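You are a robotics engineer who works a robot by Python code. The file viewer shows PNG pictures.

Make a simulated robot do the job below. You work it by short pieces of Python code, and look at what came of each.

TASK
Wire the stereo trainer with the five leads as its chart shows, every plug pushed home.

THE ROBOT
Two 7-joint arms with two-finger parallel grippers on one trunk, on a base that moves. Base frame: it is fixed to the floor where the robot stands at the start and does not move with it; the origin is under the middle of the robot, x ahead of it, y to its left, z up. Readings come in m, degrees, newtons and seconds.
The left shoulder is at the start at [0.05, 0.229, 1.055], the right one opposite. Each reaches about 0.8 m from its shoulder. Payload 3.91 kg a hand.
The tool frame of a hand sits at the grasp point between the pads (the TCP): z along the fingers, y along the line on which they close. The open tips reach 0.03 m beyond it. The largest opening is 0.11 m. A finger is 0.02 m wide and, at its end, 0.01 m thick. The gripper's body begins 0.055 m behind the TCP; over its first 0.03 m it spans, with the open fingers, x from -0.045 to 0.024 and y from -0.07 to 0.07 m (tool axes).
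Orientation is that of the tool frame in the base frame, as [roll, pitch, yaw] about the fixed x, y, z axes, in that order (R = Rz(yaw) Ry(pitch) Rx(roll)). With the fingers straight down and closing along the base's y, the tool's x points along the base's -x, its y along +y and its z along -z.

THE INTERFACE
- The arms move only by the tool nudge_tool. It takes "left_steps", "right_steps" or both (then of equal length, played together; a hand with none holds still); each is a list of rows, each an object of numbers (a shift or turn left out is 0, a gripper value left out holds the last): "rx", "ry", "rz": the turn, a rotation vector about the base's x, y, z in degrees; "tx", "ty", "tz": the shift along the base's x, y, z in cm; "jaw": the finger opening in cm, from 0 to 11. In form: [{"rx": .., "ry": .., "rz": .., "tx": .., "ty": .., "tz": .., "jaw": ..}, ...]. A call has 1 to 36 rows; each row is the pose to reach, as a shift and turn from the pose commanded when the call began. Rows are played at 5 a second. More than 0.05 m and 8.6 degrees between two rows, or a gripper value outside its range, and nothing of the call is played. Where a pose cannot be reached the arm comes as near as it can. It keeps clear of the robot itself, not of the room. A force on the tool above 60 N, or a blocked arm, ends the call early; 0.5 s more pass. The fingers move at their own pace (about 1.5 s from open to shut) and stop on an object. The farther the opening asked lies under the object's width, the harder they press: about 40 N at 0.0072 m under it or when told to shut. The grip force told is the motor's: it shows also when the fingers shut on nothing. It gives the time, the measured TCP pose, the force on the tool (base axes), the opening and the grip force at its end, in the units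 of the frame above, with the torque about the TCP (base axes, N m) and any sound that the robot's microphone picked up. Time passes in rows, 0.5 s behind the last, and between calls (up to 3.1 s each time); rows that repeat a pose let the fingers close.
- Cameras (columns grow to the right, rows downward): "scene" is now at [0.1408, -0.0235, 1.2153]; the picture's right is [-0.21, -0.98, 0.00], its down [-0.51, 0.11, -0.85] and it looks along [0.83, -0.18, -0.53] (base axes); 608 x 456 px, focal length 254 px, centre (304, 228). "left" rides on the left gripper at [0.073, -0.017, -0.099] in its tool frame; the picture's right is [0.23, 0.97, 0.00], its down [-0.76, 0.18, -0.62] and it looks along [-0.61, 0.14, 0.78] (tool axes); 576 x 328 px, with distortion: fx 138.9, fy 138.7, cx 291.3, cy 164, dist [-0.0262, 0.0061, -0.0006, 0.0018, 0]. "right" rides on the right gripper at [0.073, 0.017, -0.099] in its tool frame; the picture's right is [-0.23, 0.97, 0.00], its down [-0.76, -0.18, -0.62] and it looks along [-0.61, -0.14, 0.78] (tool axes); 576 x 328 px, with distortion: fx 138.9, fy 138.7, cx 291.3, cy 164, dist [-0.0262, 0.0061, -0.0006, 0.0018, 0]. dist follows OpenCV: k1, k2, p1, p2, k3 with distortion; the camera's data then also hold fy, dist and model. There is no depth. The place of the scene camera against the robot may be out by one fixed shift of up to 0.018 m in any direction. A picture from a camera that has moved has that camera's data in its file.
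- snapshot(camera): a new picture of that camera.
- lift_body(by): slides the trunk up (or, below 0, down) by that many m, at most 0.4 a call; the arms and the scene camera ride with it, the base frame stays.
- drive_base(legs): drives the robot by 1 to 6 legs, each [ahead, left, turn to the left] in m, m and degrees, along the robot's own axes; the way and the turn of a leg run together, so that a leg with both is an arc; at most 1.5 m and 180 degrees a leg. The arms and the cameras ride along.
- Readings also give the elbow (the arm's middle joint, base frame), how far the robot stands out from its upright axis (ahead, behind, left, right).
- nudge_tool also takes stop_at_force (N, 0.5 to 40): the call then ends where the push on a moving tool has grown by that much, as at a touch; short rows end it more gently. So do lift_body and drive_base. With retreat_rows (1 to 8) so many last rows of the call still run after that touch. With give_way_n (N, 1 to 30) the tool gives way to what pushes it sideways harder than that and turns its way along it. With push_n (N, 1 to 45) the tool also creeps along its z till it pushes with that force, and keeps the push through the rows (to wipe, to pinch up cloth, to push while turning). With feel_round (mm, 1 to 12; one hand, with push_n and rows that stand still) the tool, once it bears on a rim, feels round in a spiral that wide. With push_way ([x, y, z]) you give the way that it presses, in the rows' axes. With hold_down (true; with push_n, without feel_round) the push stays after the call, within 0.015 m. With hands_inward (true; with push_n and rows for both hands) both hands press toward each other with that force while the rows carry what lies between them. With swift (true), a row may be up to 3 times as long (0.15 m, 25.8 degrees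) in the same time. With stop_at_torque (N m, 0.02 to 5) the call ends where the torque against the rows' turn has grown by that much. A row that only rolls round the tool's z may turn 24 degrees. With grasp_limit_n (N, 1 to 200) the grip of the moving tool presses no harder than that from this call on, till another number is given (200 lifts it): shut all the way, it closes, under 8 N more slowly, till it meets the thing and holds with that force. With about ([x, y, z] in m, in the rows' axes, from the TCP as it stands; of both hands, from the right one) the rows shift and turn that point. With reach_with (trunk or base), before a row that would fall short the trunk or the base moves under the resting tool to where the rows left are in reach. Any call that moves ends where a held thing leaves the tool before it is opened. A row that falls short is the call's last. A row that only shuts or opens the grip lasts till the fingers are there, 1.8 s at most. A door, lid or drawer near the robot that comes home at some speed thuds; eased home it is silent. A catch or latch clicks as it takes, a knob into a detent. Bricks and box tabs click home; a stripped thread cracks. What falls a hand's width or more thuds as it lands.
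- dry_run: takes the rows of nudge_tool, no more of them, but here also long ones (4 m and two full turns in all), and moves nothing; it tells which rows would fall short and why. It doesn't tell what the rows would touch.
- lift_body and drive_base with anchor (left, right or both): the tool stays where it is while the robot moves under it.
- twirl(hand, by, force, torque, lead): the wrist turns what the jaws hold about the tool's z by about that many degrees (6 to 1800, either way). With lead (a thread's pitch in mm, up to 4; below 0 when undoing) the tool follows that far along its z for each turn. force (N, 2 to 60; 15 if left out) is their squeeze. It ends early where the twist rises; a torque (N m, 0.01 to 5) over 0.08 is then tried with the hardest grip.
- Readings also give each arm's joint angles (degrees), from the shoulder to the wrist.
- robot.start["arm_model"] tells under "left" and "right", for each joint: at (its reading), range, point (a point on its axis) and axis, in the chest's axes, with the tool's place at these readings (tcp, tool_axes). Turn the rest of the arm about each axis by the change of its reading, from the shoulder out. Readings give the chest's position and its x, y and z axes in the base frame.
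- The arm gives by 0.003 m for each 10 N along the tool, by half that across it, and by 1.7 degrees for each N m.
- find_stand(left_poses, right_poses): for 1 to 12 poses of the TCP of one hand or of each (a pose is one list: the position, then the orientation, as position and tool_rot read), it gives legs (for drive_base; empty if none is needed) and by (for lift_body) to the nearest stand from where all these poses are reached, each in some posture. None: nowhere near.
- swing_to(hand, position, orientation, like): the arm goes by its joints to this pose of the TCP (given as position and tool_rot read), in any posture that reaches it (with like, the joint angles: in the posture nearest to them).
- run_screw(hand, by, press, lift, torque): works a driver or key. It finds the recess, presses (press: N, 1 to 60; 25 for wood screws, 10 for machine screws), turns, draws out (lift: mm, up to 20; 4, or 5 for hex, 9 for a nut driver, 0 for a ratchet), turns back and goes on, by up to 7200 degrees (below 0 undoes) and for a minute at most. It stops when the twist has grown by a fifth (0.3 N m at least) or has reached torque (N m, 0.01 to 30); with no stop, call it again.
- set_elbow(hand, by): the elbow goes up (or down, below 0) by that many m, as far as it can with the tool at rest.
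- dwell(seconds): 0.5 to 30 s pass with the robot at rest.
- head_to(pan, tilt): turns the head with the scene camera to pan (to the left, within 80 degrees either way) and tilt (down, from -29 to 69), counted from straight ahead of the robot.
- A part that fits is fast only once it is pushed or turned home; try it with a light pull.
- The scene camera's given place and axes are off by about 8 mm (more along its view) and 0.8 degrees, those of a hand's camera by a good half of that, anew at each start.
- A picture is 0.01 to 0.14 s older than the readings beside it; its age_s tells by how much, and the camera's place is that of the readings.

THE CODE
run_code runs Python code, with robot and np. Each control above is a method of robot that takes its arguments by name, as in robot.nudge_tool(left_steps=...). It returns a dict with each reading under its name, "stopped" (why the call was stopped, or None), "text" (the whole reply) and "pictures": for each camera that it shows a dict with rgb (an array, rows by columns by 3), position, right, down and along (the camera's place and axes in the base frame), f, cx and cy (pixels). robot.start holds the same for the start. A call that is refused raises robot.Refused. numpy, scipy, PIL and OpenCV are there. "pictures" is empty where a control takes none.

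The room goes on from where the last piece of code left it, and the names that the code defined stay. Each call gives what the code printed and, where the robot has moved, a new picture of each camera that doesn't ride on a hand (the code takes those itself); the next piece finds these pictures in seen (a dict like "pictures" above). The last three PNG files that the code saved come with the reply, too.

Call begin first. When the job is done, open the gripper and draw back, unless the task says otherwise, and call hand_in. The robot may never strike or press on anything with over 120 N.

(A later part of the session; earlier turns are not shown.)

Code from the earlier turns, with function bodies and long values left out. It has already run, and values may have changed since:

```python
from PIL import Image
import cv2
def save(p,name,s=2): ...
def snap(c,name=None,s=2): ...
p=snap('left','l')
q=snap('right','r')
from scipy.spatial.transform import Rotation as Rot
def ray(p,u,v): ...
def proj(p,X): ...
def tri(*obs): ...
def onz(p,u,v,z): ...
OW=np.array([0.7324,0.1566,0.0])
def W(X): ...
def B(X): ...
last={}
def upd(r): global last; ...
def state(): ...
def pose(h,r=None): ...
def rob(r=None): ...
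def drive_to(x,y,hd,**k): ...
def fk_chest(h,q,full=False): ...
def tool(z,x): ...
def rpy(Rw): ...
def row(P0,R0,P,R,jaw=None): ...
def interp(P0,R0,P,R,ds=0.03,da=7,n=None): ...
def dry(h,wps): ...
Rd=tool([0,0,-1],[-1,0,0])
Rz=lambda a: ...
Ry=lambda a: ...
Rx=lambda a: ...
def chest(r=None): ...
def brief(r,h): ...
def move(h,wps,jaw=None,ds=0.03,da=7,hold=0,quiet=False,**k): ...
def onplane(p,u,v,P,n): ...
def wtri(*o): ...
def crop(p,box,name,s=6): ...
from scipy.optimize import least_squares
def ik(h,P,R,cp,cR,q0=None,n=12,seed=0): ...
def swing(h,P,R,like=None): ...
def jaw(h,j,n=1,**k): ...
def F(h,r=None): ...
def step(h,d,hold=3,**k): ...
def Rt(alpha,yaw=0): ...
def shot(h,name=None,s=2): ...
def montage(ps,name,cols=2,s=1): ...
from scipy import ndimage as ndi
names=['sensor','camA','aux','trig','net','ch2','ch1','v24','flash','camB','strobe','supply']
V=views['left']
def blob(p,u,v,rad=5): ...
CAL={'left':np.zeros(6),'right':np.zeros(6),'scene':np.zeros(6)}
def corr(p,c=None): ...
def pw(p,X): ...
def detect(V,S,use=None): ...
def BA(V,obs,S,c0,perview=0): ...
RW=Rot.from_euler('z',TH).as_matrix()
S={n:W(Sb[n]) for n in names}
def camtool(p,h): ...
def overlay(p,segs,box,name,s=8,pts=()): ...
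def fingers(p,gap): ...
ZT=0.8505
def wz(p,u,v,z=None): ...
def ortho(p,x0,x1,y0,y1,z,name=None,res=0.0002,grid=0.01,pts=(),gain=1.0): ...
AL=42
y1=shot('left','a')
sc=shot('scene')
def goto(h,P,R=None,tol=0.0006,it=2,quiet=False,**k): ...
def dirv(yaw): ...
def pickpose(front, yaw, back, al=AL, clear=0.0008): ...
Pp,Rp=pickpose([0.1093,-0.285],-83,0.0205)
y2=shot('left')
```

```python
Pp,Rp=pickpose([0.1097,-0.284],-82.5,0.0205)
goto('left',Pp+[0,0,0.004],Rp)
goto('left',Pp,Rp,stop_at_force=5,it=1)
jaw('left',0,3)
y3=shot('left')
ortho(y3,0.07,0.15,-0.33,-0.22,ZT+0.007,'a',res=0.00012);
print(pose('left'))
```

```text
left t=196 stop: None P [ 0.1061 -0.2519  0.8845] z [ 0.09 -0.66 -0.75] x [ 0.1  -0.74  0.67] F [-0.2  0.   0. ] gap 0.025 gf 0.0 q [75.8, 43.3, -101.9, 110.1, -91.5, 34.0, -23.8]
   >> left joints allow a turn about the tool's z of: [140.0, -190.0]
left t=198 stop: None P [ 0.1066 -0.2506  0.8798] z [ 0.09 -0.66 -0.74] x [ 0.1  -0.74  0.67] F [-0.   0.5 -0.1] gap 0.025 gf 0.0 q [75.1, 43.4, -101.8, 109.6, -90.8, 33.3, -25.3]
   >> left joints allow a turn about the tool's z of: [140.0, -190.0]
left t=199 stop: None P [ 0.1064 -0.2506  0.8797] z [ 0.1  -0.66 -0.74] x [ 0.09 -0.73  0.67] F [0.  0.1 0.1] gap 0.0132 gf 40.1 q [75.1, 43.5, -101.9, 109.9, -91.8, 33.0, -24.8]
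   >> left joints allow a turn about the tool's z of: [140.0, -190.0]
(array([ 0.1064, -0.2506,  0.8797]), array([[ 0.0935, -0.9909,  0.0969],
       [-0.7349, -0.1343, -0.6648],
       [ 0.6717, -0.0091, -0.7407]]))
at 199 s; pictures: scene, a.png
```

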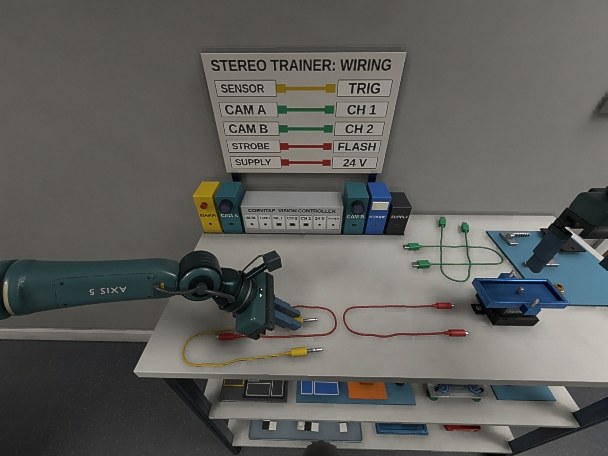

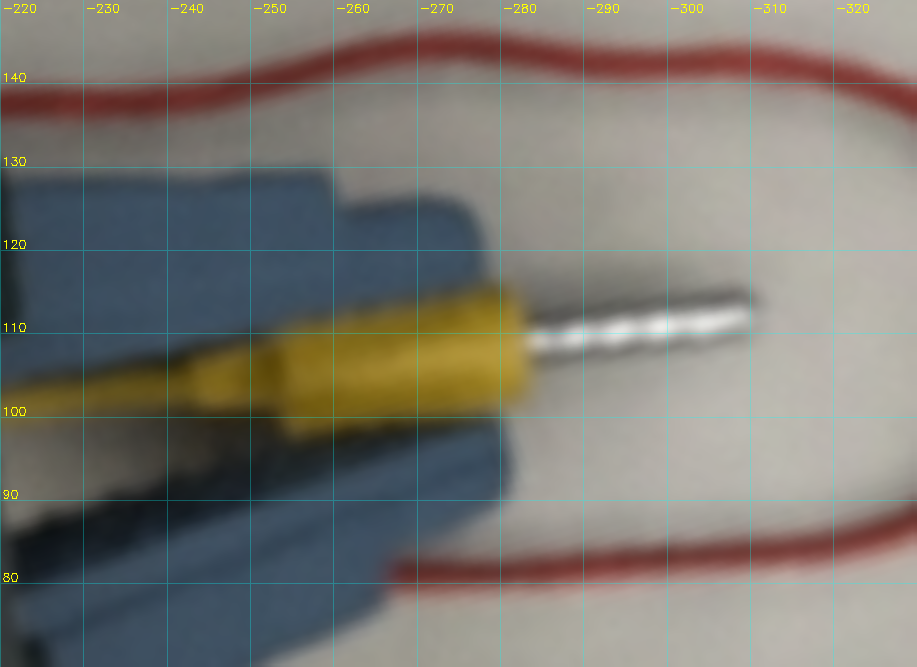

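```python
held={}
def set_held(h,tip,yaw,p):
    P,R=p['tcp']
    held[h]=dict(tip=R.T@(np.array(tip)-P),ref=p)
    t=held[h]['tip'];ax=R.T@dirv(yaw);ax[1]=0;ax/=np.linalg.norm(ax)
    held[h]['al']=np.degrees(np.arctan2(ax[2],ax[0]))
    print('tip in tool',t,'alpha',held[h]['al'])
set_held('left',[0.1125,-0.3112,ZT+0.0068],-82.5,y3)
P,R=pose('left')
move('left',[(P+[0,0,0.04],R),(P+[0.04,0.03,0.06],Rt(AL,-60))],ds=0.015)
y4=shot('left','a');sc=shot('scene');crop(sc,(130,170,400,390),'b',4)
```

```text
tip in tool [0.0301 0.0023 0.0575] alpha 42.20013481875155
left t=201 stop: None P [ 0.1461 -0.2196  0.9414] z [ 0.33 -0.58 -0.74] x [ 0.37 -0.64  0.67] F [ 0.6 -0.7 -0.2] gap 0.0132 gf 40.0 q [81.6, 48.6, -99.1, 116.0, -109.2, 37.1, 11.1]
   >> left joints allow a turn about the tool's z of: [250.0, -170.0]
at 201 s; pictures: scene, a.png, b.png
```

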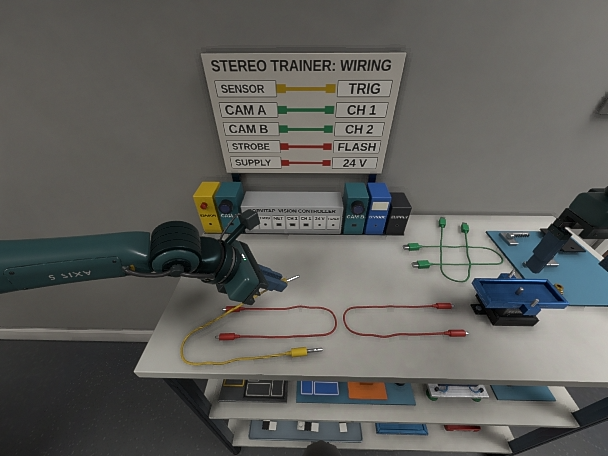

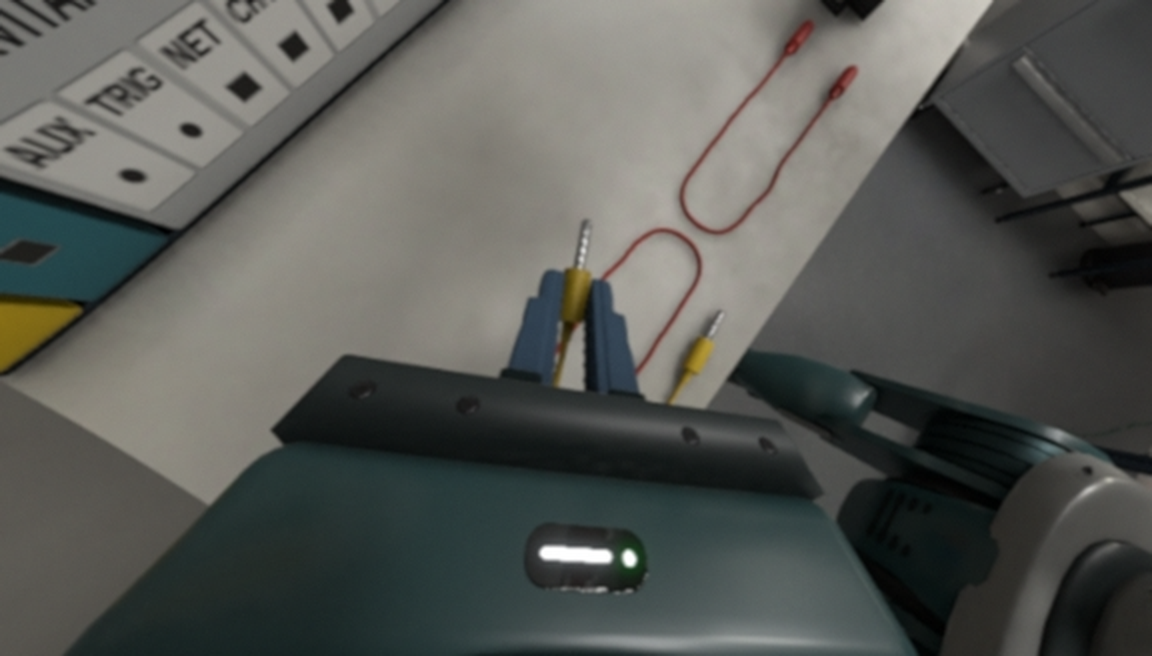

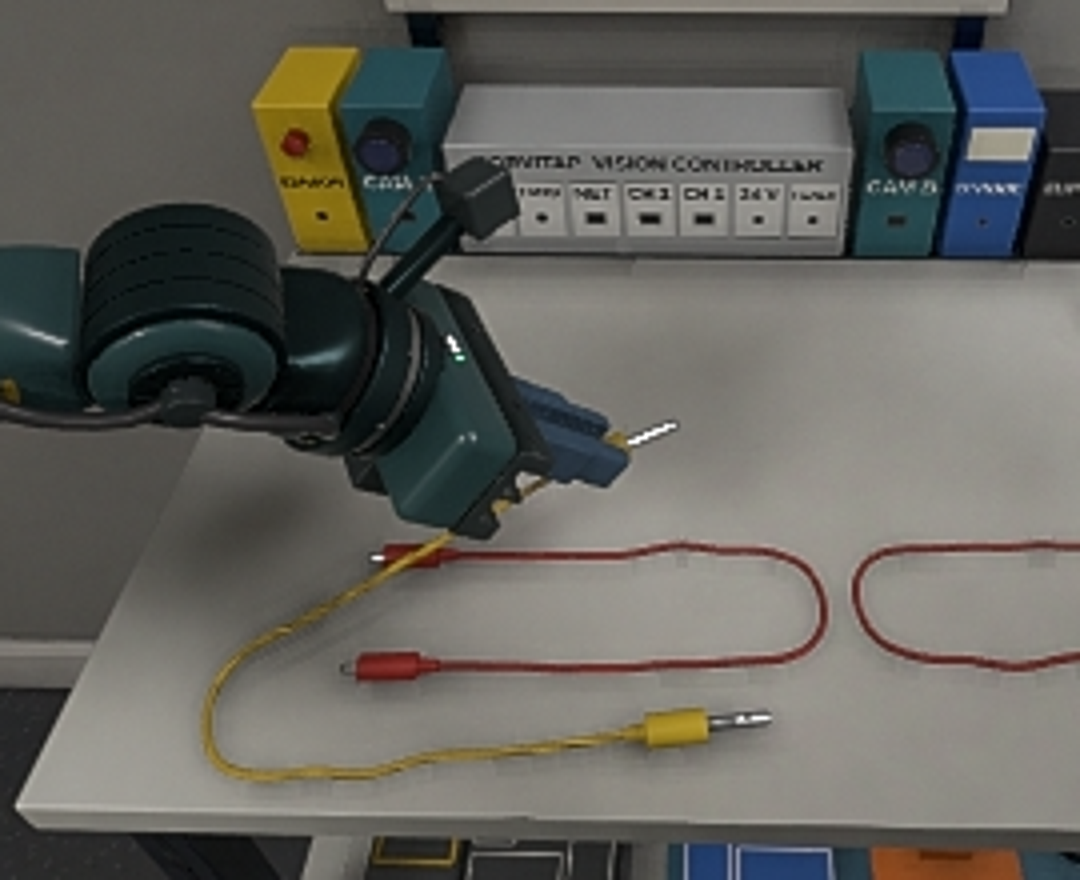

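```python
def mount(p):
    P,R=p['tcp'];A=RW.T@np.stack([p['right'],p['down'],p['along']],1)
    return R.T@(W(p['position'])-P),R.T@A
state();y5=shot('left')
for p_ in [y1,y2,y3,y4,y5]:
    t,A=mount(p_);print(t*1000,Rot.from_matrix(A).as_rotvec(degrees=True))
for h in['left','right']:
    p_=dict(p if h=='left' else q);p_['tcp']=pose(h,robot.start);t,A=mount(p_);print(h,t*1000,Rot.from_matrix(A).as_rotvec(degrees=True))
```

```text
[ 74.8699 -16.0694 -99.9822] [-32.5748 -25.562   73.8795]
[  75.8225  -17.1726 -100.3625] [-32.5692 -25.696   73.8215]
[  74.5395  -15.7988 -100.1517] [-32.6521 -25.8006  73.7881]
[ 74.8924 -17.7945 -99.7187] [-32.4545 -25.909   73.7425]
[ 74.87   -18.0572 -99.5737] [-32.5458 -25.8835  73.7528]
left [  74.2271  -15.6478 -101.5728] [-32.5774 -25.7513  73.6964]
right [  72.0598   19.674  -100.1259] [-27.4209 -34.4179  98.7572]
at 201 s; pictures: scene
```

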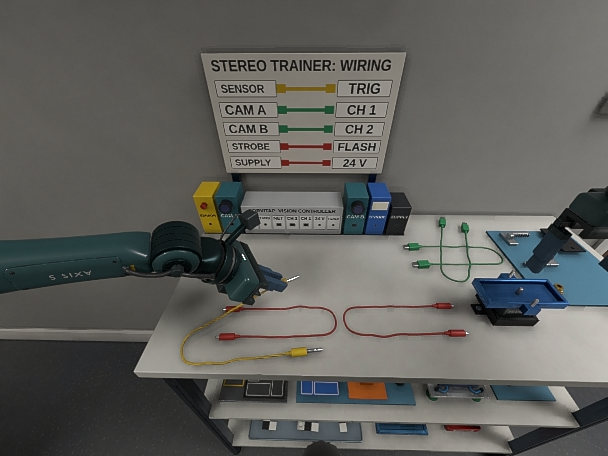

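```python
MNT={}
def fit_mount(h,ps):
    ms=[mount(p) for p in ps]
    MNT[h]=(np.mean([m[0] for m in ms],0),Rot.from_matrix([m[1] for m in ms]).mean().as_matrix())
    print(MNT[h][0]*1000,np.std([m[0] for m in ms],0)*1000,len(ms))
# V's tcp were stored in the old frame
Rold=Rot.from_euler('z',-32.8,degrees=True).as_matrix()
for p_ in V:
    if not p_.get('conv'):
        P,R=p_['tcp'];p_['tcp']=(W(Rold@P+OW),RW.T@Rold@R);p_['conv']=True
fit_mount('left',V+[y1,y2,y3,y4,y5])
def toolpose(p):
    t,A=MNT[p['cam']]
    Ac=RW.T@np.stack([p['right'],p['down'],p['along']],1);U,_,Vt=np.linalg.svd(Ac);Ac=U@Vt
    R=Ac@A.T;return W(p['position'])-R@t,R
def set_held(h,tip,yaw,p):
    P,R=toolpose(p)
    held[h]=dict(tip=R.T@(np.array(tip)-P),ref=p)
    ax=R.T@dirv(yaw);held[h]['ax']=ax.copy();ax[1]=0;ax/=np.linalg.norm(ax)
    held[h]['al']=np.degrees(np.arctan2(ax[2],ax[0]))
    print('tip in tool',held[h]['tip']*1000,'alpha',held[h]['al'],'side',np.degrees(held[h]['ax'][1]))
set_held('left',[0.1125,-0.3112,ZT+0.0068],-82.5,y3)
def plugpose(h,tip,yaw=0):
    R=Rt(held[h]['al'],yaw);return np.array(tip)-R@held[h]['tip'],R
P,R=plugpose('left',S['sensor']+[-0.02,0,0])
dry('left',[([0.2,-0.12,0.94],Rt(AL,-25)),(P+[-0.02,0,0.01],R),(P,R),(P+[0.05,0,0],R)])
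move('left',[([0.2,-0.12,0.94],Rt(AL,-25)),(P+[-0.02,0,0.01],R)],ds=0.02)
goto('left',P,R)
y6=shot('left','a')
```

```text
[ 74.6887 -17.3519 -99.6723] [0.6004 0.8218 0.8835] 13
tip in tool [30.4238  0.5853 58.0476] alpha 42.131952577475246 side 0.1592475132855205
every row is in reach
left t=204 stop: None P [ 0.273  -0.0193  0.9224] z [ 0.67  0.01 -0.74] x [0.74 0.01 0.67] F [ 0.1  0.3 -0.8] gap 0.0132 gf 39.8 q [75.2, 54.1, -91.7, 99.6, -138.1, 52.1, 61.8]
   >> left joints allow a turn about the tool's z of: [260.0, -160.0]
left t=206 stop: None P [ 0.2945 -0.0193  0.9138] z [ 0.67 -0.   -0.74] x [ 0.74 -0.    0.67] F [-0.3 -0.2  0.1] gap 0.0132 gf 39.8 q [74.5, 51.1, -91.4, 93.7, -136.8, 49.6, 58.9]
   >> left joints allow a turn about the tool's z of: [270.0, -160.0]
at 206 s; pictures: scene, a.png
```

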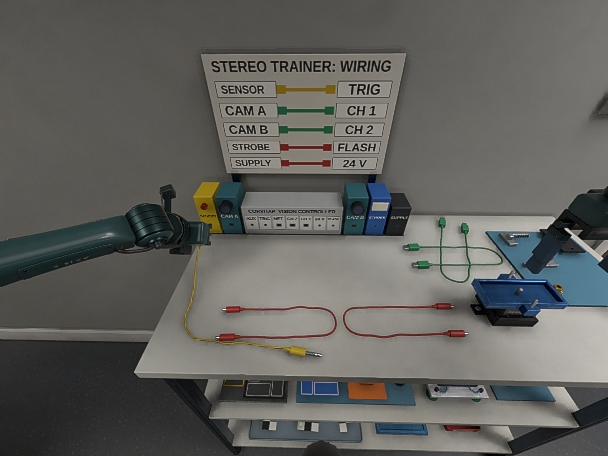

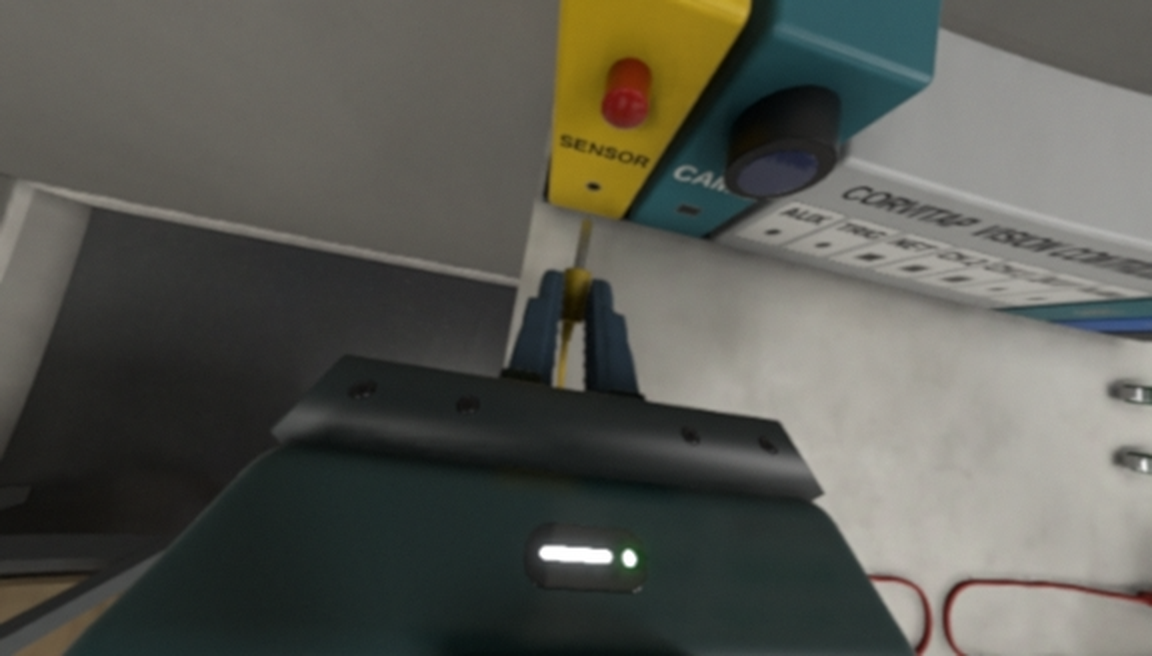

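```python
for n in names: S[n][0]=0.376; S[n][2]=0.8916
taken=set()
def detect1(p,use,mincos=0.25,show=None):
    out=[];cpos=W(p['position'])
    for n in use:
        d=S[n]-cpos;dist=np.linalg.norm(d)
        if d[0]/dist<mincos or dist>0.3 or (RW@d)@p['along']<0.03:continue
        u,v=pw(p,S[n])
        size=(0.008 if n in('net','ch1','ch2','camA','camB') else 0.005)
        e=pw(p,S[n]+[0,size,0]);rad=max(3.0,np.hypot(e[0]-u,e[1]-v)*1.25+1)
        b=blob(p,u,v,rad)
        if b and b[2]>0.12 and np.hypot(b[0]-u,b[1]-v)<3.5: out.append((n,b[0],b[1]))
    return out
def locate(p,use=None,verbose=True,extra=()):
    o=detect1(p,[n for n in (use or names) if n not in taken and n not in('supply',)])+list(extra)
    X=np.array([S[k[0]] for k in o]);uv=np.array([k[1:] for k in o])
    def sh(x):
        q=dict(p);q['position']=p['position']+RW@x[:3]
        dR=Rot.from_rotvec(RW@x[3:]).as_matrix()
        for k in('right','down','along'):q[k]=dR@p[k]
        return q
    f=lambda x:np.r_[((np.atleast_2d(pw(sh(x),X))-uv)/0.15).ravel(),x[:3]/0.0006,x[3:]/0.0015]
    r=least_squares(f,np.zeros(6),loss='soft_l1',x_scale=0.001)
    if verbose:print('loc',[k[0] for k in o],'shift',(r.x[:3]*1000).round(2),'res',(r.fun[:-6]*0.15).round(2))
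    return sh(r.x)
def tipnow(h,p):
    P,R=toolpose(p);return P+R@held[h]['tip'],R@held[h]['ax']
def handcmp(h,p,name='a',extra=[]):
    P,R=toolpose(p);t=P+R@held[h]['tip'];u,v=pw(p,t).astype(int)
    box=(u-32,v-30,u+32,v+62)
    ims=[]
    for q_ in[held[h]['ref'],p]:
        P,R=toolpose(q_);t=P+R@held[h]['tip'];a=R@held[h]['ax']
        ims.append(overlay(q_,[(t+a*0.003,t+a*0.02)],box,None,s=9,pts=[t]+(extra if q_ is p else [])))
    montage(ims,name,2)
y6l=locate(y6)
print(tipnow('left',y6l)[0]-S['sensor'],tipnow('left',y6l)[1])
handcmp('left',y6l,extra=[S['sensor']])
```

```text
loc ['sensor', 'camA', 'aux', 'trig', 'net', 'ch2'] shift [ 0.04 -0.87  1.44] res [-0.2  -0.05  0.15  0.16  0.14 -0.07  0.13  0.   -0.04  0.02 -0.15 -0.02]
[-0.0197 -0.0002  0.0001] [ 1.     -0.0068 -0.0027]
at 206 s; pictures: a.png
```

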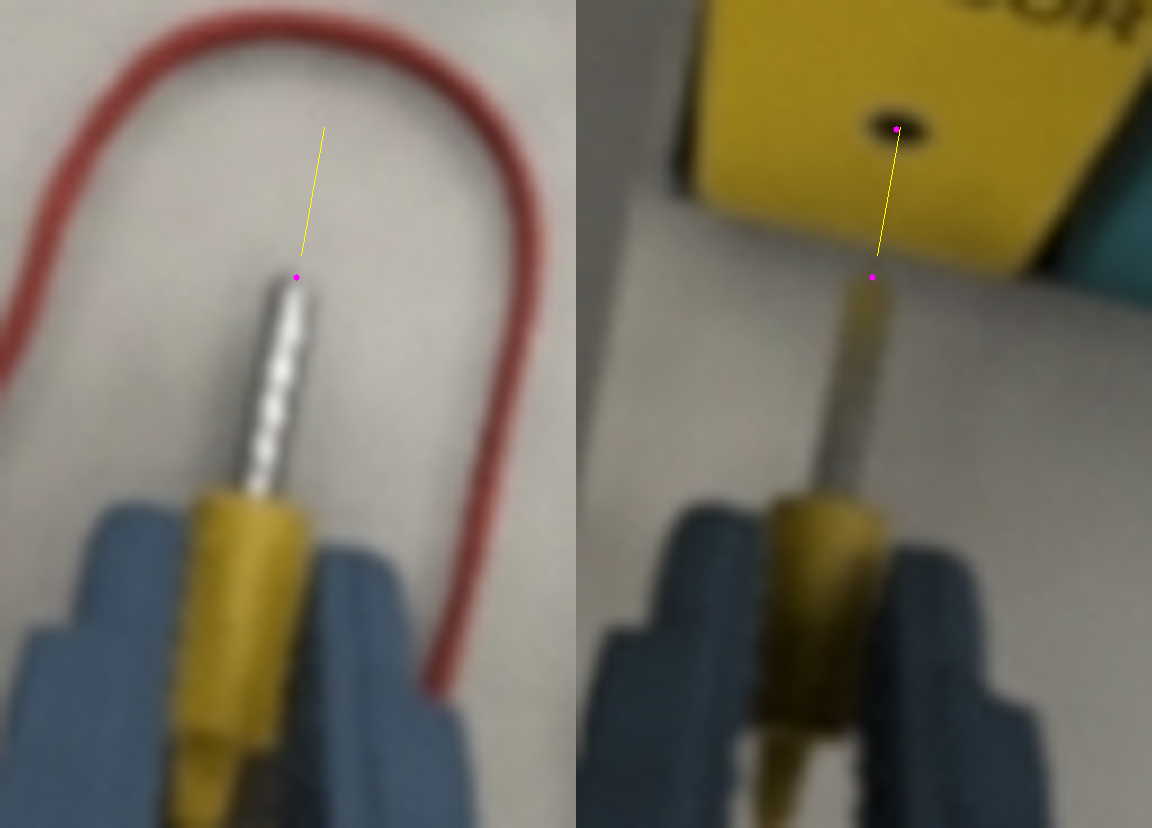

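```python
state();print(pose('right')[0])
wp=[([0.13,-0.62,1.05],Rz(-90)@Rd),([0.15,-0.52,1.03],Rt(10,10)),([0.25,-0.45,0.96],Rt(42,15))]
dry('right',wp)
```

```text
[ 0.1235 -0.7141  1.0392]
every row is in reach
at 207 s; pictures: scene
```

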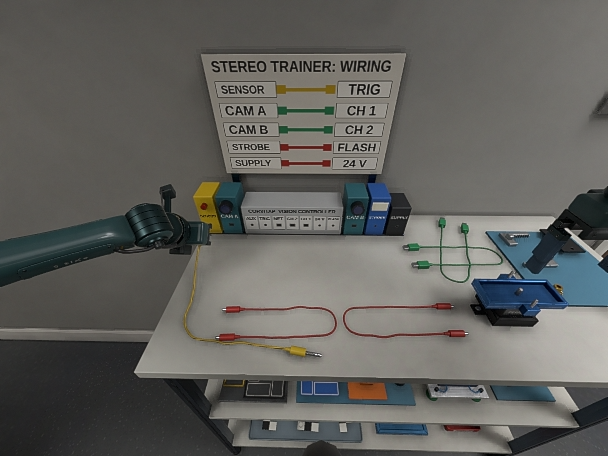

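```python
move('right',wp)
VR=[]
for i,(P,R) in enumerate([([0.28,-0.50,0.91],Rt(45,5)),([0.28,-0.46,0.93],Rt(40,-25)),([0.29,-0.42,0.90],Rt(52,20)),([0.27,-0.40,0.93],Rt(40,50)),([0.29,-0.33,0.905],Rt(35,10)),([0.27,-0.31,0.93],Rt(42,-20)),([0.29,-0.27,0.90],Rt(55,15)),([0.28,-0.27,0.91],Rt(50,45))]):
    move('right',[(P,R)],hold=2)
    state()
    VR.append(shot('right'))
montage([v['rgb'][:220] for v in VR],'a',2,1.3)
```

```text
right t=213 stop: None P [ 0.2496 -0.45    0.9614] z [ 0.65  0.17 -0.74] x [0.72 0.19 0.67] F [0.1 0.3 1.1] gap 0.1102 gf 0.0 q [79.5, 48.6, -92.0, 110.2, -136.6, 58.2, 61.8]
   >> right joints allow a turn about the tool's z of: [160.0, -270.0]
right t=214 stop: None P [ 0.2821 -0.5006  0.9091] z [ 0.7   0.06 -0.71] x [0.71 0.07 0.7 ] F [ 0.3 -0.3  0.2] gap 0.1102 gf 0.1 q [71.9, 48.9, -91.8, 101.8, -147.8, 54.5, 69.7]
   >> right joints allow a turn about the tool's z of: [140.0, -280.0]
right t=216 stop: None P [ 0.2779 -0.4601  0.9307] z [ 0.59 -0.27 -0.76] x [ 0.69 -0.32  0.65] F [ 0.1 -0.5  0. ] gap 0.1102 gf 0.0 q [72.5, 32.0, -86.1, 95.0, -145.7, 86.8, 92.7]
   >> right joints allow a turn about the tool's z of: [90.0, -290.0]
right t=219 stop: None P [ 0.291  -0.4207  0.8993] z [ 0.74  0.27 -0.62] x [0.58 0.21 0.79] F [ 0.1  0.4 -0. ] gap 0.1102 gf 0.1 q [70.8, 41.6, -94.4, 98.0, -156.1, 42.9, 68.2]
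   >> right joints allow a turn about the tool's z of: [160.0, -280.0]
right t=221 stop: None P [ 0.2705 -0.3985  0.9306] z [ 0.41  0.49 -0.77] x [0.5  0.59 0.64] F [-0.1 -0.3  0.2] gap 0.1102 gf 0.1 q [89.8, 40.3, -110.1, 92.7, -97.0, 30.2, 8.6]
   >> right joints allow a turn about the tool's z of: [160.0, -180.0]
right t=223 stop: None P [ 0.2896 -0.3303  0.9044] z [ 0.57  0.1  -0.82] x [0.8  0.14 0.58] F [ 0.3  0.1 -0.3] gap 0.1102 gf 0.0 q [84.8, 19.3, -106.0, 84.3, -129.1, 57.2, 73.9]
   >> right joints allow a turn about the tool's z of: [130.0, -270.0]
right t=225 stop: None P [ 0.269  -0.311   0.9303] z [ 0.63 -0.23 -0.74] x [ 0.7  -0.26  0.67] F [0.2 0.  0.6] gap 0.1102 gf 0.0 q [83.9, 7.9, -103.1, 81.7, -136.0, 83.7, 105.3]
   >> right joints allow a turn about the tool's z of: [80.0, -290.0]
right t=228 stop: None P [ 0.2917 -0.2697  0.9006] z [ 0.79  0.21 -0.58] x [0.56 0.15 0.82] F [ 0.2  0.2 -0.1] gap 0.1102 gf 0.1 q [82.5, 12.3, -113.3, 85.0, -159.5, 53.9, 97.6]
   >> right joints allow a turn about the tool's z of: [80.0, -300.0]
right t=230 stop: None P [ 0.28   -0.2709  0.9088] z [ 0.54  0.54 -0.64] x [0.45 0.46 0.77] F [-0.2 -0.5 -0. ] gap 0.1102 gf 0.0 q [91.4, 18.6, -121.7, 85.8, -144.1, 20.1, 70.8]
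   >> right joints allow a turn about the tool's z of: [200.0, -270.0]
at 230 s; pictures: scene, a.png
```

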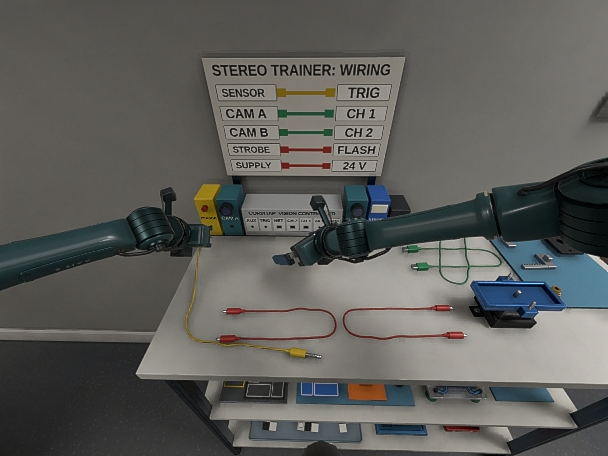

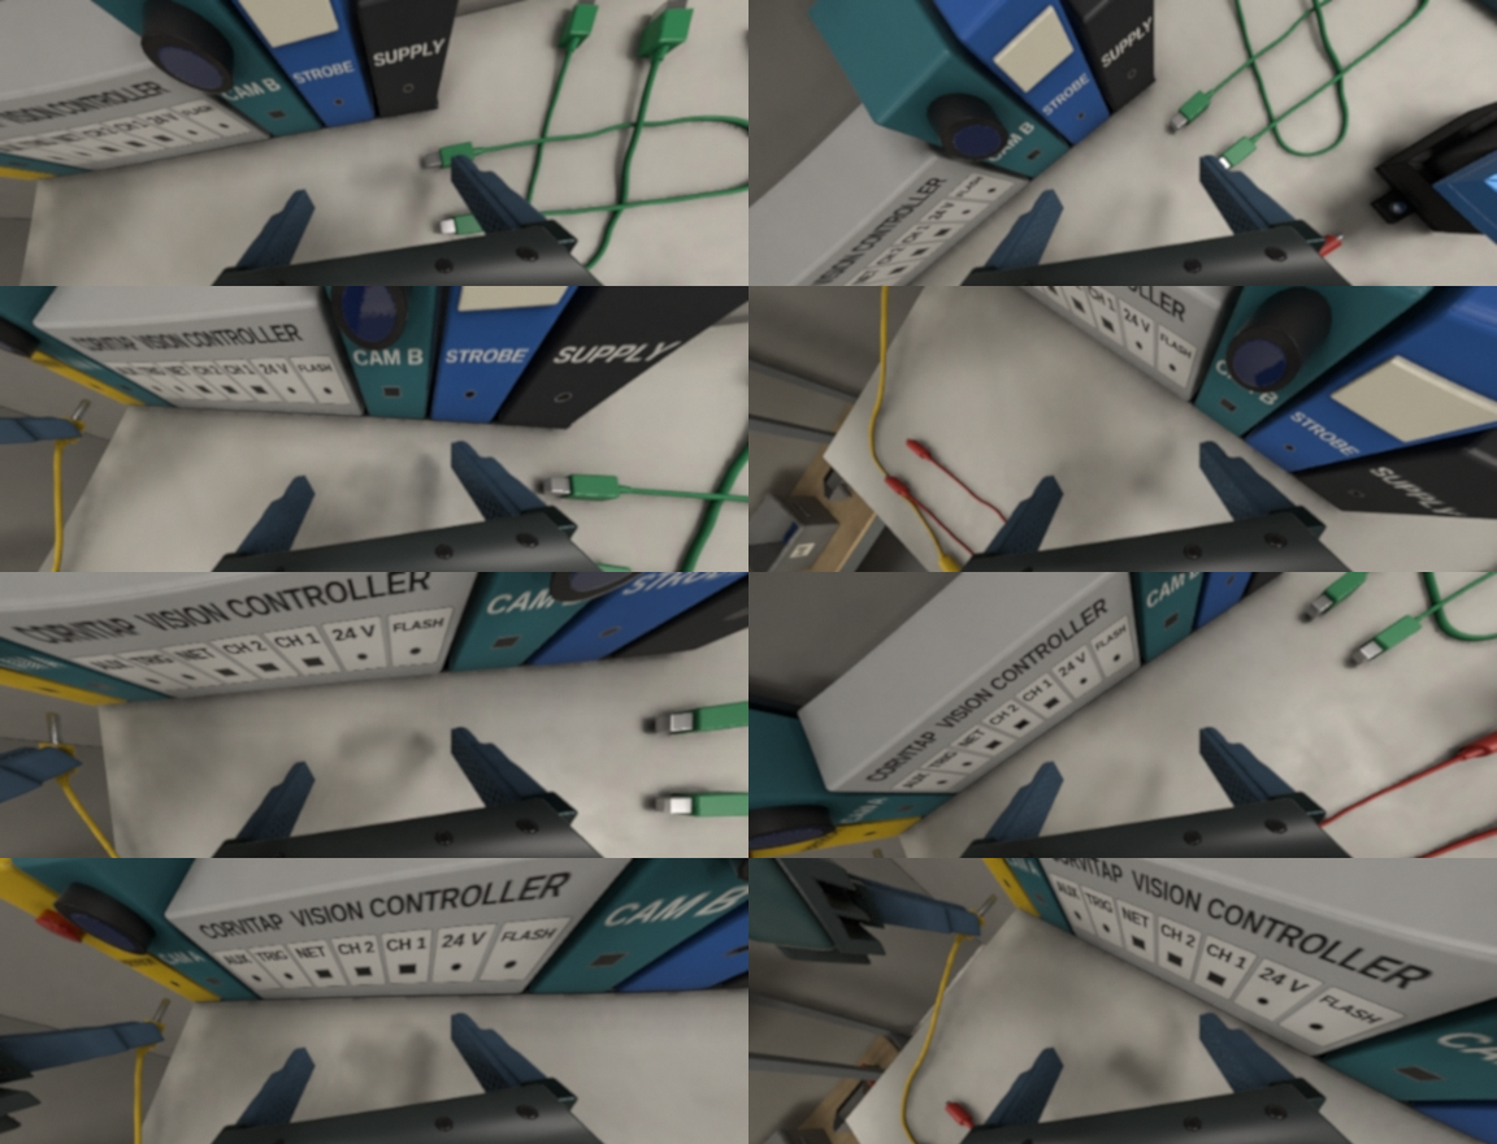

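```python
fit_mount('right',VR)
# rough right calibration from hand-picked points
man=[(0,'camB',277,114),(0,'strobe',338,102),(0,'flash',224,126),(2,'camB',392,391-286),(2,'strobe',470,394-286),(2,'flash',327,390-286),(6,'ch1',408,968-858),(6,'flash',510,964-858),(6,'net',324,973-858),(4,'flash',415,651-572),(4,'ch1',313,661-572),(7,'ch1',1216-749,978-858),(7,'flash',1316-749,1026-858),(5,'flash',1116-749,657-572)]
for i,n,u,v in man: print(n,(pw(VR[i],S[n])-[u/1.3,v/1.3]).round(1),end='; ')
def f_(c): return np.r_[np.concatenate([proj(corr(VR[i],c),B(S[n]))-[u/1.3-.1,v/1.3-.1] for i,n,u,v in man]),c[:3]/0.005,c[3:]/0.008]
CAL['right']=least_squares(f_,np.zeros(6),x_scale=0.001).x;print(CAL['right'])
def jointBA(VV,obs):
    ns=sorted(set(o[1] for o in obs),key=names.index)
    def f(x):
        c={'left':x[:6],'right':x[6:12]};x0,z0,k=x[12:15];Y=x[15:15+len(ns)];D=x[15+len(ns):].reshape(-1,6)
        X=np.stack([x0+k*(Y+0.27),Y,np.full(len(ns),z0)],1)
        res=[]
        for i,p in enumerate(VV):
            o=[k_ for k_ in obs if k_[0]==i]
            if not o:continue
            uv=np.atleast_2d(proj(corr(p,c[p['cam']]+D[i]),B(X[[ns.index(k_[1]) for k_ in o]])))
            res.append(((uv-np.array([k_[2:] for k_ in o]))/0.12).ravel())
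        for h in c:res+= [c[h][:3]/0.004,c[h][3:]/0.008]
        res+=[(D[:,:3]/0.0006).ravel(),(D[:,3:]/0.0012).ravel()]
        return np.concatenate(res)
    x0=np.r_[CAL['left'],CAL['right'],0.376,0.8916,0,[S[n][1] for n in ns],np.zeros(6*len(VV))]
    r=least_squares(f,x0,loss='soft_l1',x_scale=0.001);x=r.x
    sd=np.sqrt(np.diag(np.linalg.inv(r.jac.T@r.jac)))
    print('rms',np.sqrt(np.mean((r.fun[:2*len(obs)]*.12)**2)),len(obs));print(x[:15]*1000);print(sd[:15]*1000)
    CAL['left']=x[:6];CAL['right']=x[6:12]
    for i,n in enumerate(ns):S[n]=np.array([x[12]+x[14]*(x[15+i]+0.27),x[15+i],x[13]]);print(n,S[n])
    print('per view sd',x[15+len(ns):].reshape(-1,6).std(0)*1000)
VV=V+[y6]+VR
obs=[(i,)+o for i,p_ in enumerate(VV) for o in detect1(p_,names[:-1],0.35)]
jointBA(VV,obs)
```

```text
[ 73.8164  15.2751 -99.2765] [0.9686 0.6238 0.9745] 8
camB [3.9 3.9]; strobe [3.  4.3]; flash [5.2 2.6]; camB [2.1 5.1]; strobe [-0.7  5.2]; flash [5.1 4.3]; ch1 [1.5 3.9]; flash [-1.4  4.3]; net [4.1 2.8]; flash [2.9 7.1]; ch1 [6.4 6.5]; ch1 [-0.4  5.3]; flash [-5.3  4.1]; flash [3.  4.9]; [ 0.0039  0.0017  0.0064  0.0014 -0.0062  0.0013]
rms 0.08369674614345296 123
[  4.4808   0.6025  -0.1779   2.3985  -3.2395  -0.3748   3.0412   2.0295   8.6706   2.5429  -1.007    1.358  375.8717 889.6762  -2.9887]
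[0.6878 0.6025 1.458  1.8577 1.0495 1.7389 0.5969 0.571  1.5113 1.5881 1.1134 1.7413 0.54   1.4766 1.8264]
sensor [ 0.3751 -0.0182  0.8897]
camA [ 0.3753 -0.0763  0.8897]
aux [ 0.3755 -0.1335  0.8897]
trig [ 0.3756 -0.1705  0.8897]
net [ 0.3757 -0.2075  0.8897]
ch2 [ 0.3758 -0.2445  0.8897]
ch1 [ 0.3759 -0.2816  0.8897]
v24 [ 0.376  -0.3186  0.8897]
flash [ 0.3761 -0.3556  0.8897]
camB [ 0.3763 -0.4126  0.8897]
strobe [ 0.3765 -0.4705  0.8897]
per view sd [0.4927 0.4372 0.6721 0.4378 0.6393 0.5792]
at 230 s; pictures: none, as the robot has not moved
```

```python
S['supply']=np.array([0.3767,-0.5285,S['ch1'][2]])
ortho(y3,0.09,0.13,-0.33,-0.24,ZT+0.0068,'c',res=0.0001);
state();pr=shot('right');pr['tcp']=toolpose(pr)
overlay(pr,fingers(pr,0.1102),(180,100,430,215),'a',6);
```

```text
at 231 s; pictures: scene, c.png, a.png
```

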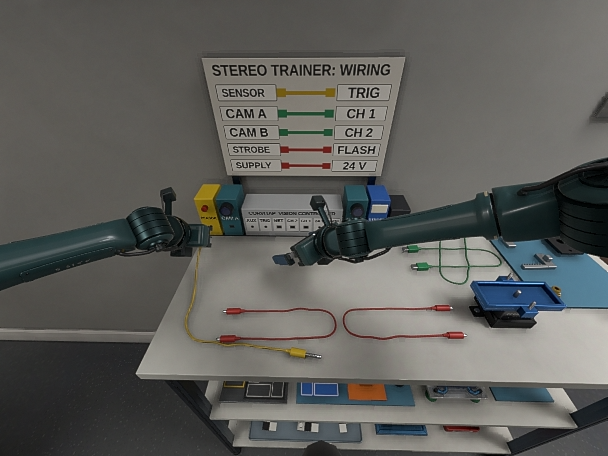

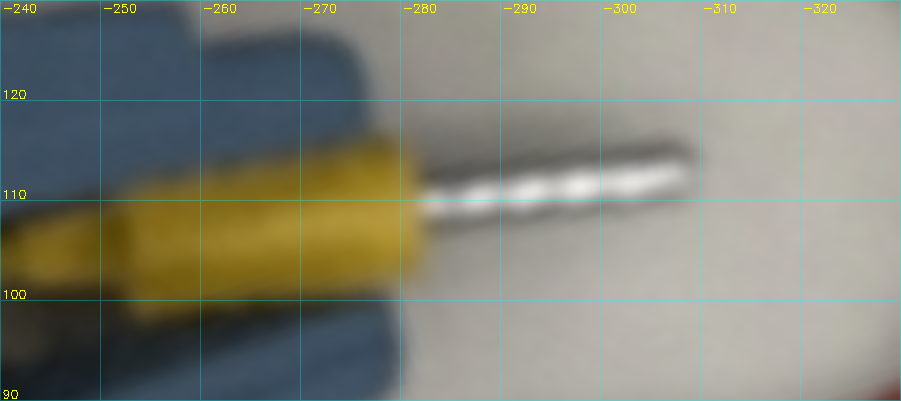

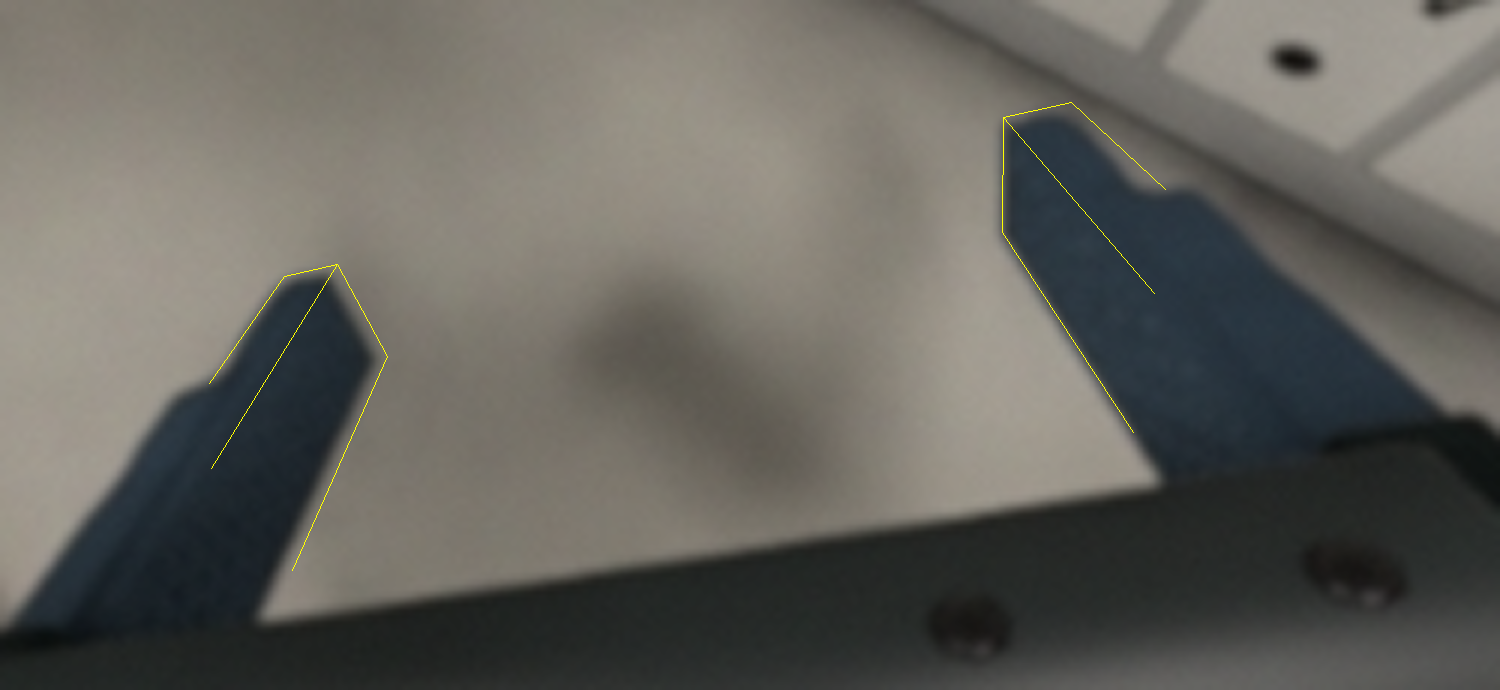

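```python
set_held('left',[0.1129,-0.3095,ZT+0.0068],-82.5,y3)
def align(h,sock,stand,n=3,tol=0.0003,off=(0,0,0),use=None,extra=None):
    for i in range(n):
        state();p=locate(shot(h),use,verbose=(i==0))
        t,a=tipnow(h,p);e=S[sock]+[-stand,0,0]+off-t
        P,R=toolpose(p);Rw=Rt(held[h]['al'],held[h].get('yaw',0))
        rv=Rot.from_matrix(Rw@R.T).as_rotvec()
        print('tip err mm',(-e*1000).round(2),'rot err',np.degrees(rv).round(2))
        if np.abs(e[1:]).max()<tol and abs(e[0])<0.001 and np.degrees(np.linalg.norm(rv))<0.6:break
        if np.degrees(np.linalg.norm(rv))<0.5: Rw=R
        Pn=t+e-Rw@held[h]['tip']
        path=interp(P,R,Pn,Rw,ds=0.005);path+=[path[-1]]*2
        upd(robot.nudge_tool(**{h+'_steps':[row(P,R,a_,b_) for a_,b_ in path]}))
    else:
        state();p=locate(shot(h),use,verbose=False);print('tip err mm',((tipnow(h,p)[0]-S[sock]-[-stand,0,0]-off)*1000).round(2))
    return p
dry('right',[([0.29,-0.18,0.895],Rt(58,55))])
move('right',[([0.29,-0.18,0.895],Rt(58,55))],jaw=3)
pl=align('left','sensor',0.005)
pr=locate(shot('right'))
t,a=tipnow('left',pl);u,v=pw(pr,t).astype(int)
overlay(pr,[(t-a*0.04,t)],(u-50,max(0,v-35),u+40,v+45),'a',10,pts=[t,S['sensor']]);
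```

```text
tip in tool [29.2105 -0.0376 56.9569] alpha 42.131952577475246 side 0.1592475132855205
every row is in reach
right t=232 stop: None P [ 0.2894 -0.1779  0.8959] z [ 0.49  0.69 -0.53] x [0.31 0.43 0.85] F [-0.1  0.7  0. ] gap 0.0303 gf 0.0 q [80.6, 6.9, -114.5, 67.0, -144.3, 9.0, 60.0]
   >> right joints allow a turn about the tool's z of: [210.0, -260.0]
loc ['sensor', 'camA', 'aux', 'trig', 'net', 'ch2'] shift [0.54 1.49 0.63] res [-0.06 -0.04 -0.05  0.02  0.09 -0.04  0.11  0.08 -0.08 -0.03 -0.02 -0.01]
tip err mm [-15.18  -0.02   1.19] rot err [ 0.42 -0.03  0.17]
tip err mm [1.13 0.67 0.69] rot err [ 0.32 -0.    0.14]
tip err mm [ 0.28 -0.3  -0.49] rot err [ 0.32 -0.1   0.14]
tip err mm [ 0.2  -0.45 -0.62]
loc ['sensor', 'camA', 'aux', 'trig', 'net', 'ch2', 'ch1'] shift [-0.37 -1.21  0.28] res [-0.01 -0.07 -0.35 -0.13  0.14  0.1   0.13  0.11 -0.07 -0.01 -0.    0.01  0.   -0.02]
at 238 s; pictures: scene, a.png
```

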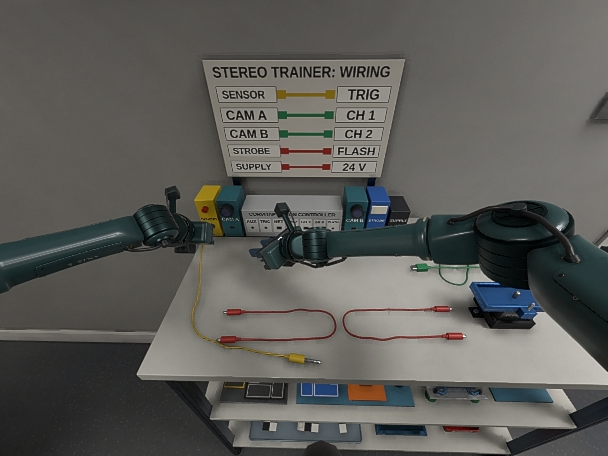

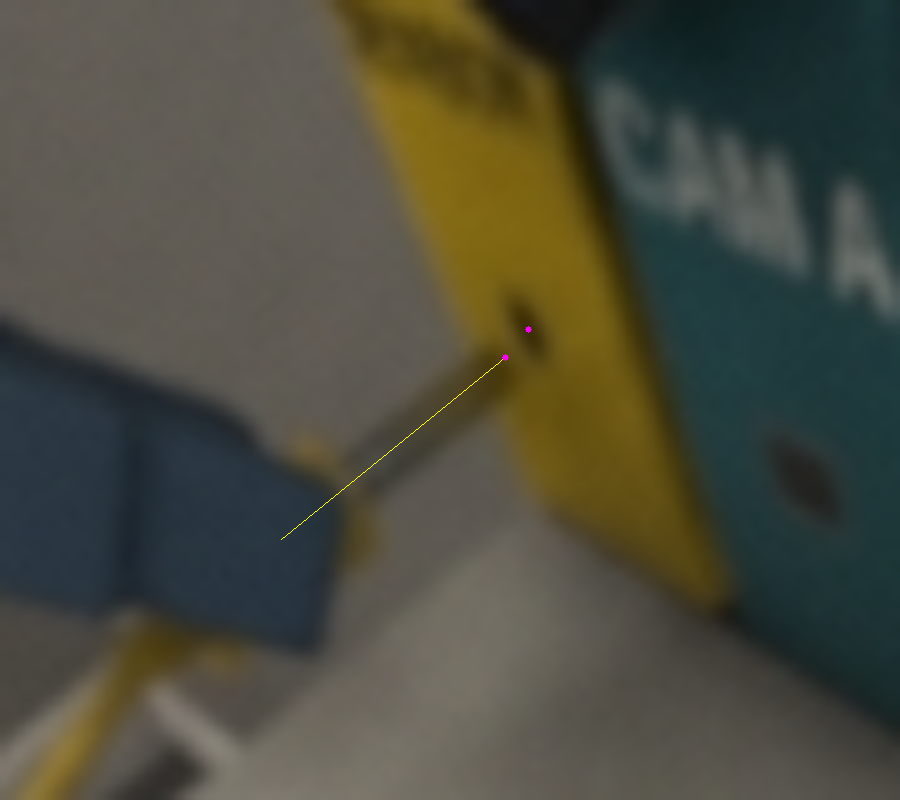

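```python
def said(r):
    return [l for l in r['text'].split('\n') if not (l.split(':')[0].startswith(('left_','right_','left joints','right joints')) or l.split(':')[0] in ('time','trunk travel left (down, up)','robot x, y, heading','stands out','chest position','chest axes','head pan, tilt'))]
def slide(h,d,ds=0.001,hold=2,**k):
    d=np.array(d,float);n=int(max(1,min(34,np.ceil(np.linalg.norm(d)/ds))));rows=[]
    for i in list(range(1,n+1))+[n]*hold:
        t=RW@d*100*i/n;rows.append(dict(tx=float(t[0]),ty=float(t[1]),tz=float(t[2])))
    return upd(robot.nudge_tool(**{h+'_steps':rows},**k))
def depth(h,sock,use=None):
    p=shot(h)
    try: p=locate(p,[n for n in (use or names) if n!=sock],verbose=False)
    except Exception as e: pass
    return (tipnow(h,p)[0]-S[sock])*1000,p
def report(h,sock,r=None):
    r=r or last
    d,p=depth(h,sock)
    print('tip',d.round(1),'F',F(h).round(1),'T',(RW.T@r[h+'_wrist_torque']).round(2),said(r))
    return p
slide('left',[0,0.0003,0.0004]);report('left','sensor')
for i in range(4):
    r=slide('left',[0.0025,0,0],stop_at_force=8);p_=report('left','sensor')
    if r['stopped'] or abs(F('left')[0])>5:break
```

```text
tip [-5.9  0.7  0.3] F [-0.7 -0.1 -0.2] T [ 0.   -0.02  0.  ] []
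tip [-3.2  0.3  0.1] F [ 0.1 -0.3  0. ] T [-0.02 -0.   -0.01] []
tip [-1.   0.2  0.3] F [-0.1  0.1  0.3] T [-0.01  0.02 -0.01] []
tip [1.7 0.5 0.7] F [-0.8 -1.1 -0.2] T [-0.03  0.03 -0.06] []
tip [ 4.6 -1.1  0. ] F [-0.3 -0.9 -0.2] T [-0.04 -0.   -0.05] []
at 245 s; pictures: scene
```

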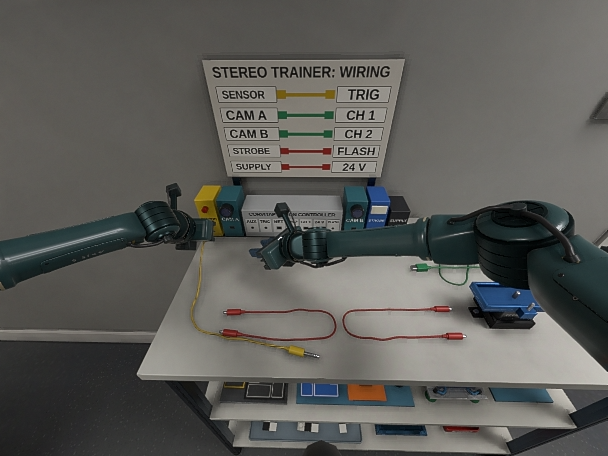

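```python
for i in range(7):
    r=slide('left',[0.004 if i<4 else 0.002,0,0],stop_at_force=15);p_=report('left','sensor')
    if r['stopped'] or abs(F('left')[0])>15:break
pr=shot('right');crop(pr,(u-50,max(0,v-35),u+40,v+45),'a',8);crop(p_,(250,80,330,180),'b',8)
```

```text
tip [ 8.2 -0.3  1.1] F [-0.3 -2.2  0.2] T [-0.08  0.02 -0.11] []
tip [10.9 -0.6  0.6] F [-3.3 -1.9  0.8] T [-0.06  0.01 -0.09] []
tip [15.  -0.5  0. ] F [-3.3 -2.6  1. ] T [-0.08  0.02 -0.13] []
tip [17.7 -2.1  0.5] F [-6.9 -1.9  0.8] T [-0.05  0.05 -0.1 ] []
tip [18.4 -1.3  0.8] F [-8.7 -2.   0.2] T [-0.05  0.16 -0.13] []
tip [18.9 -0.1 -0.2] F [-11.1  -1.2   1. ] T [ 0.02  0.16 -0.05] []
tip [22.2 -0.4  0.9] F [-8.9 -2.   1.5] T [-0.05  0.13 -0.05] []
at 257 s; pictures: scene, a.png, b.png
```

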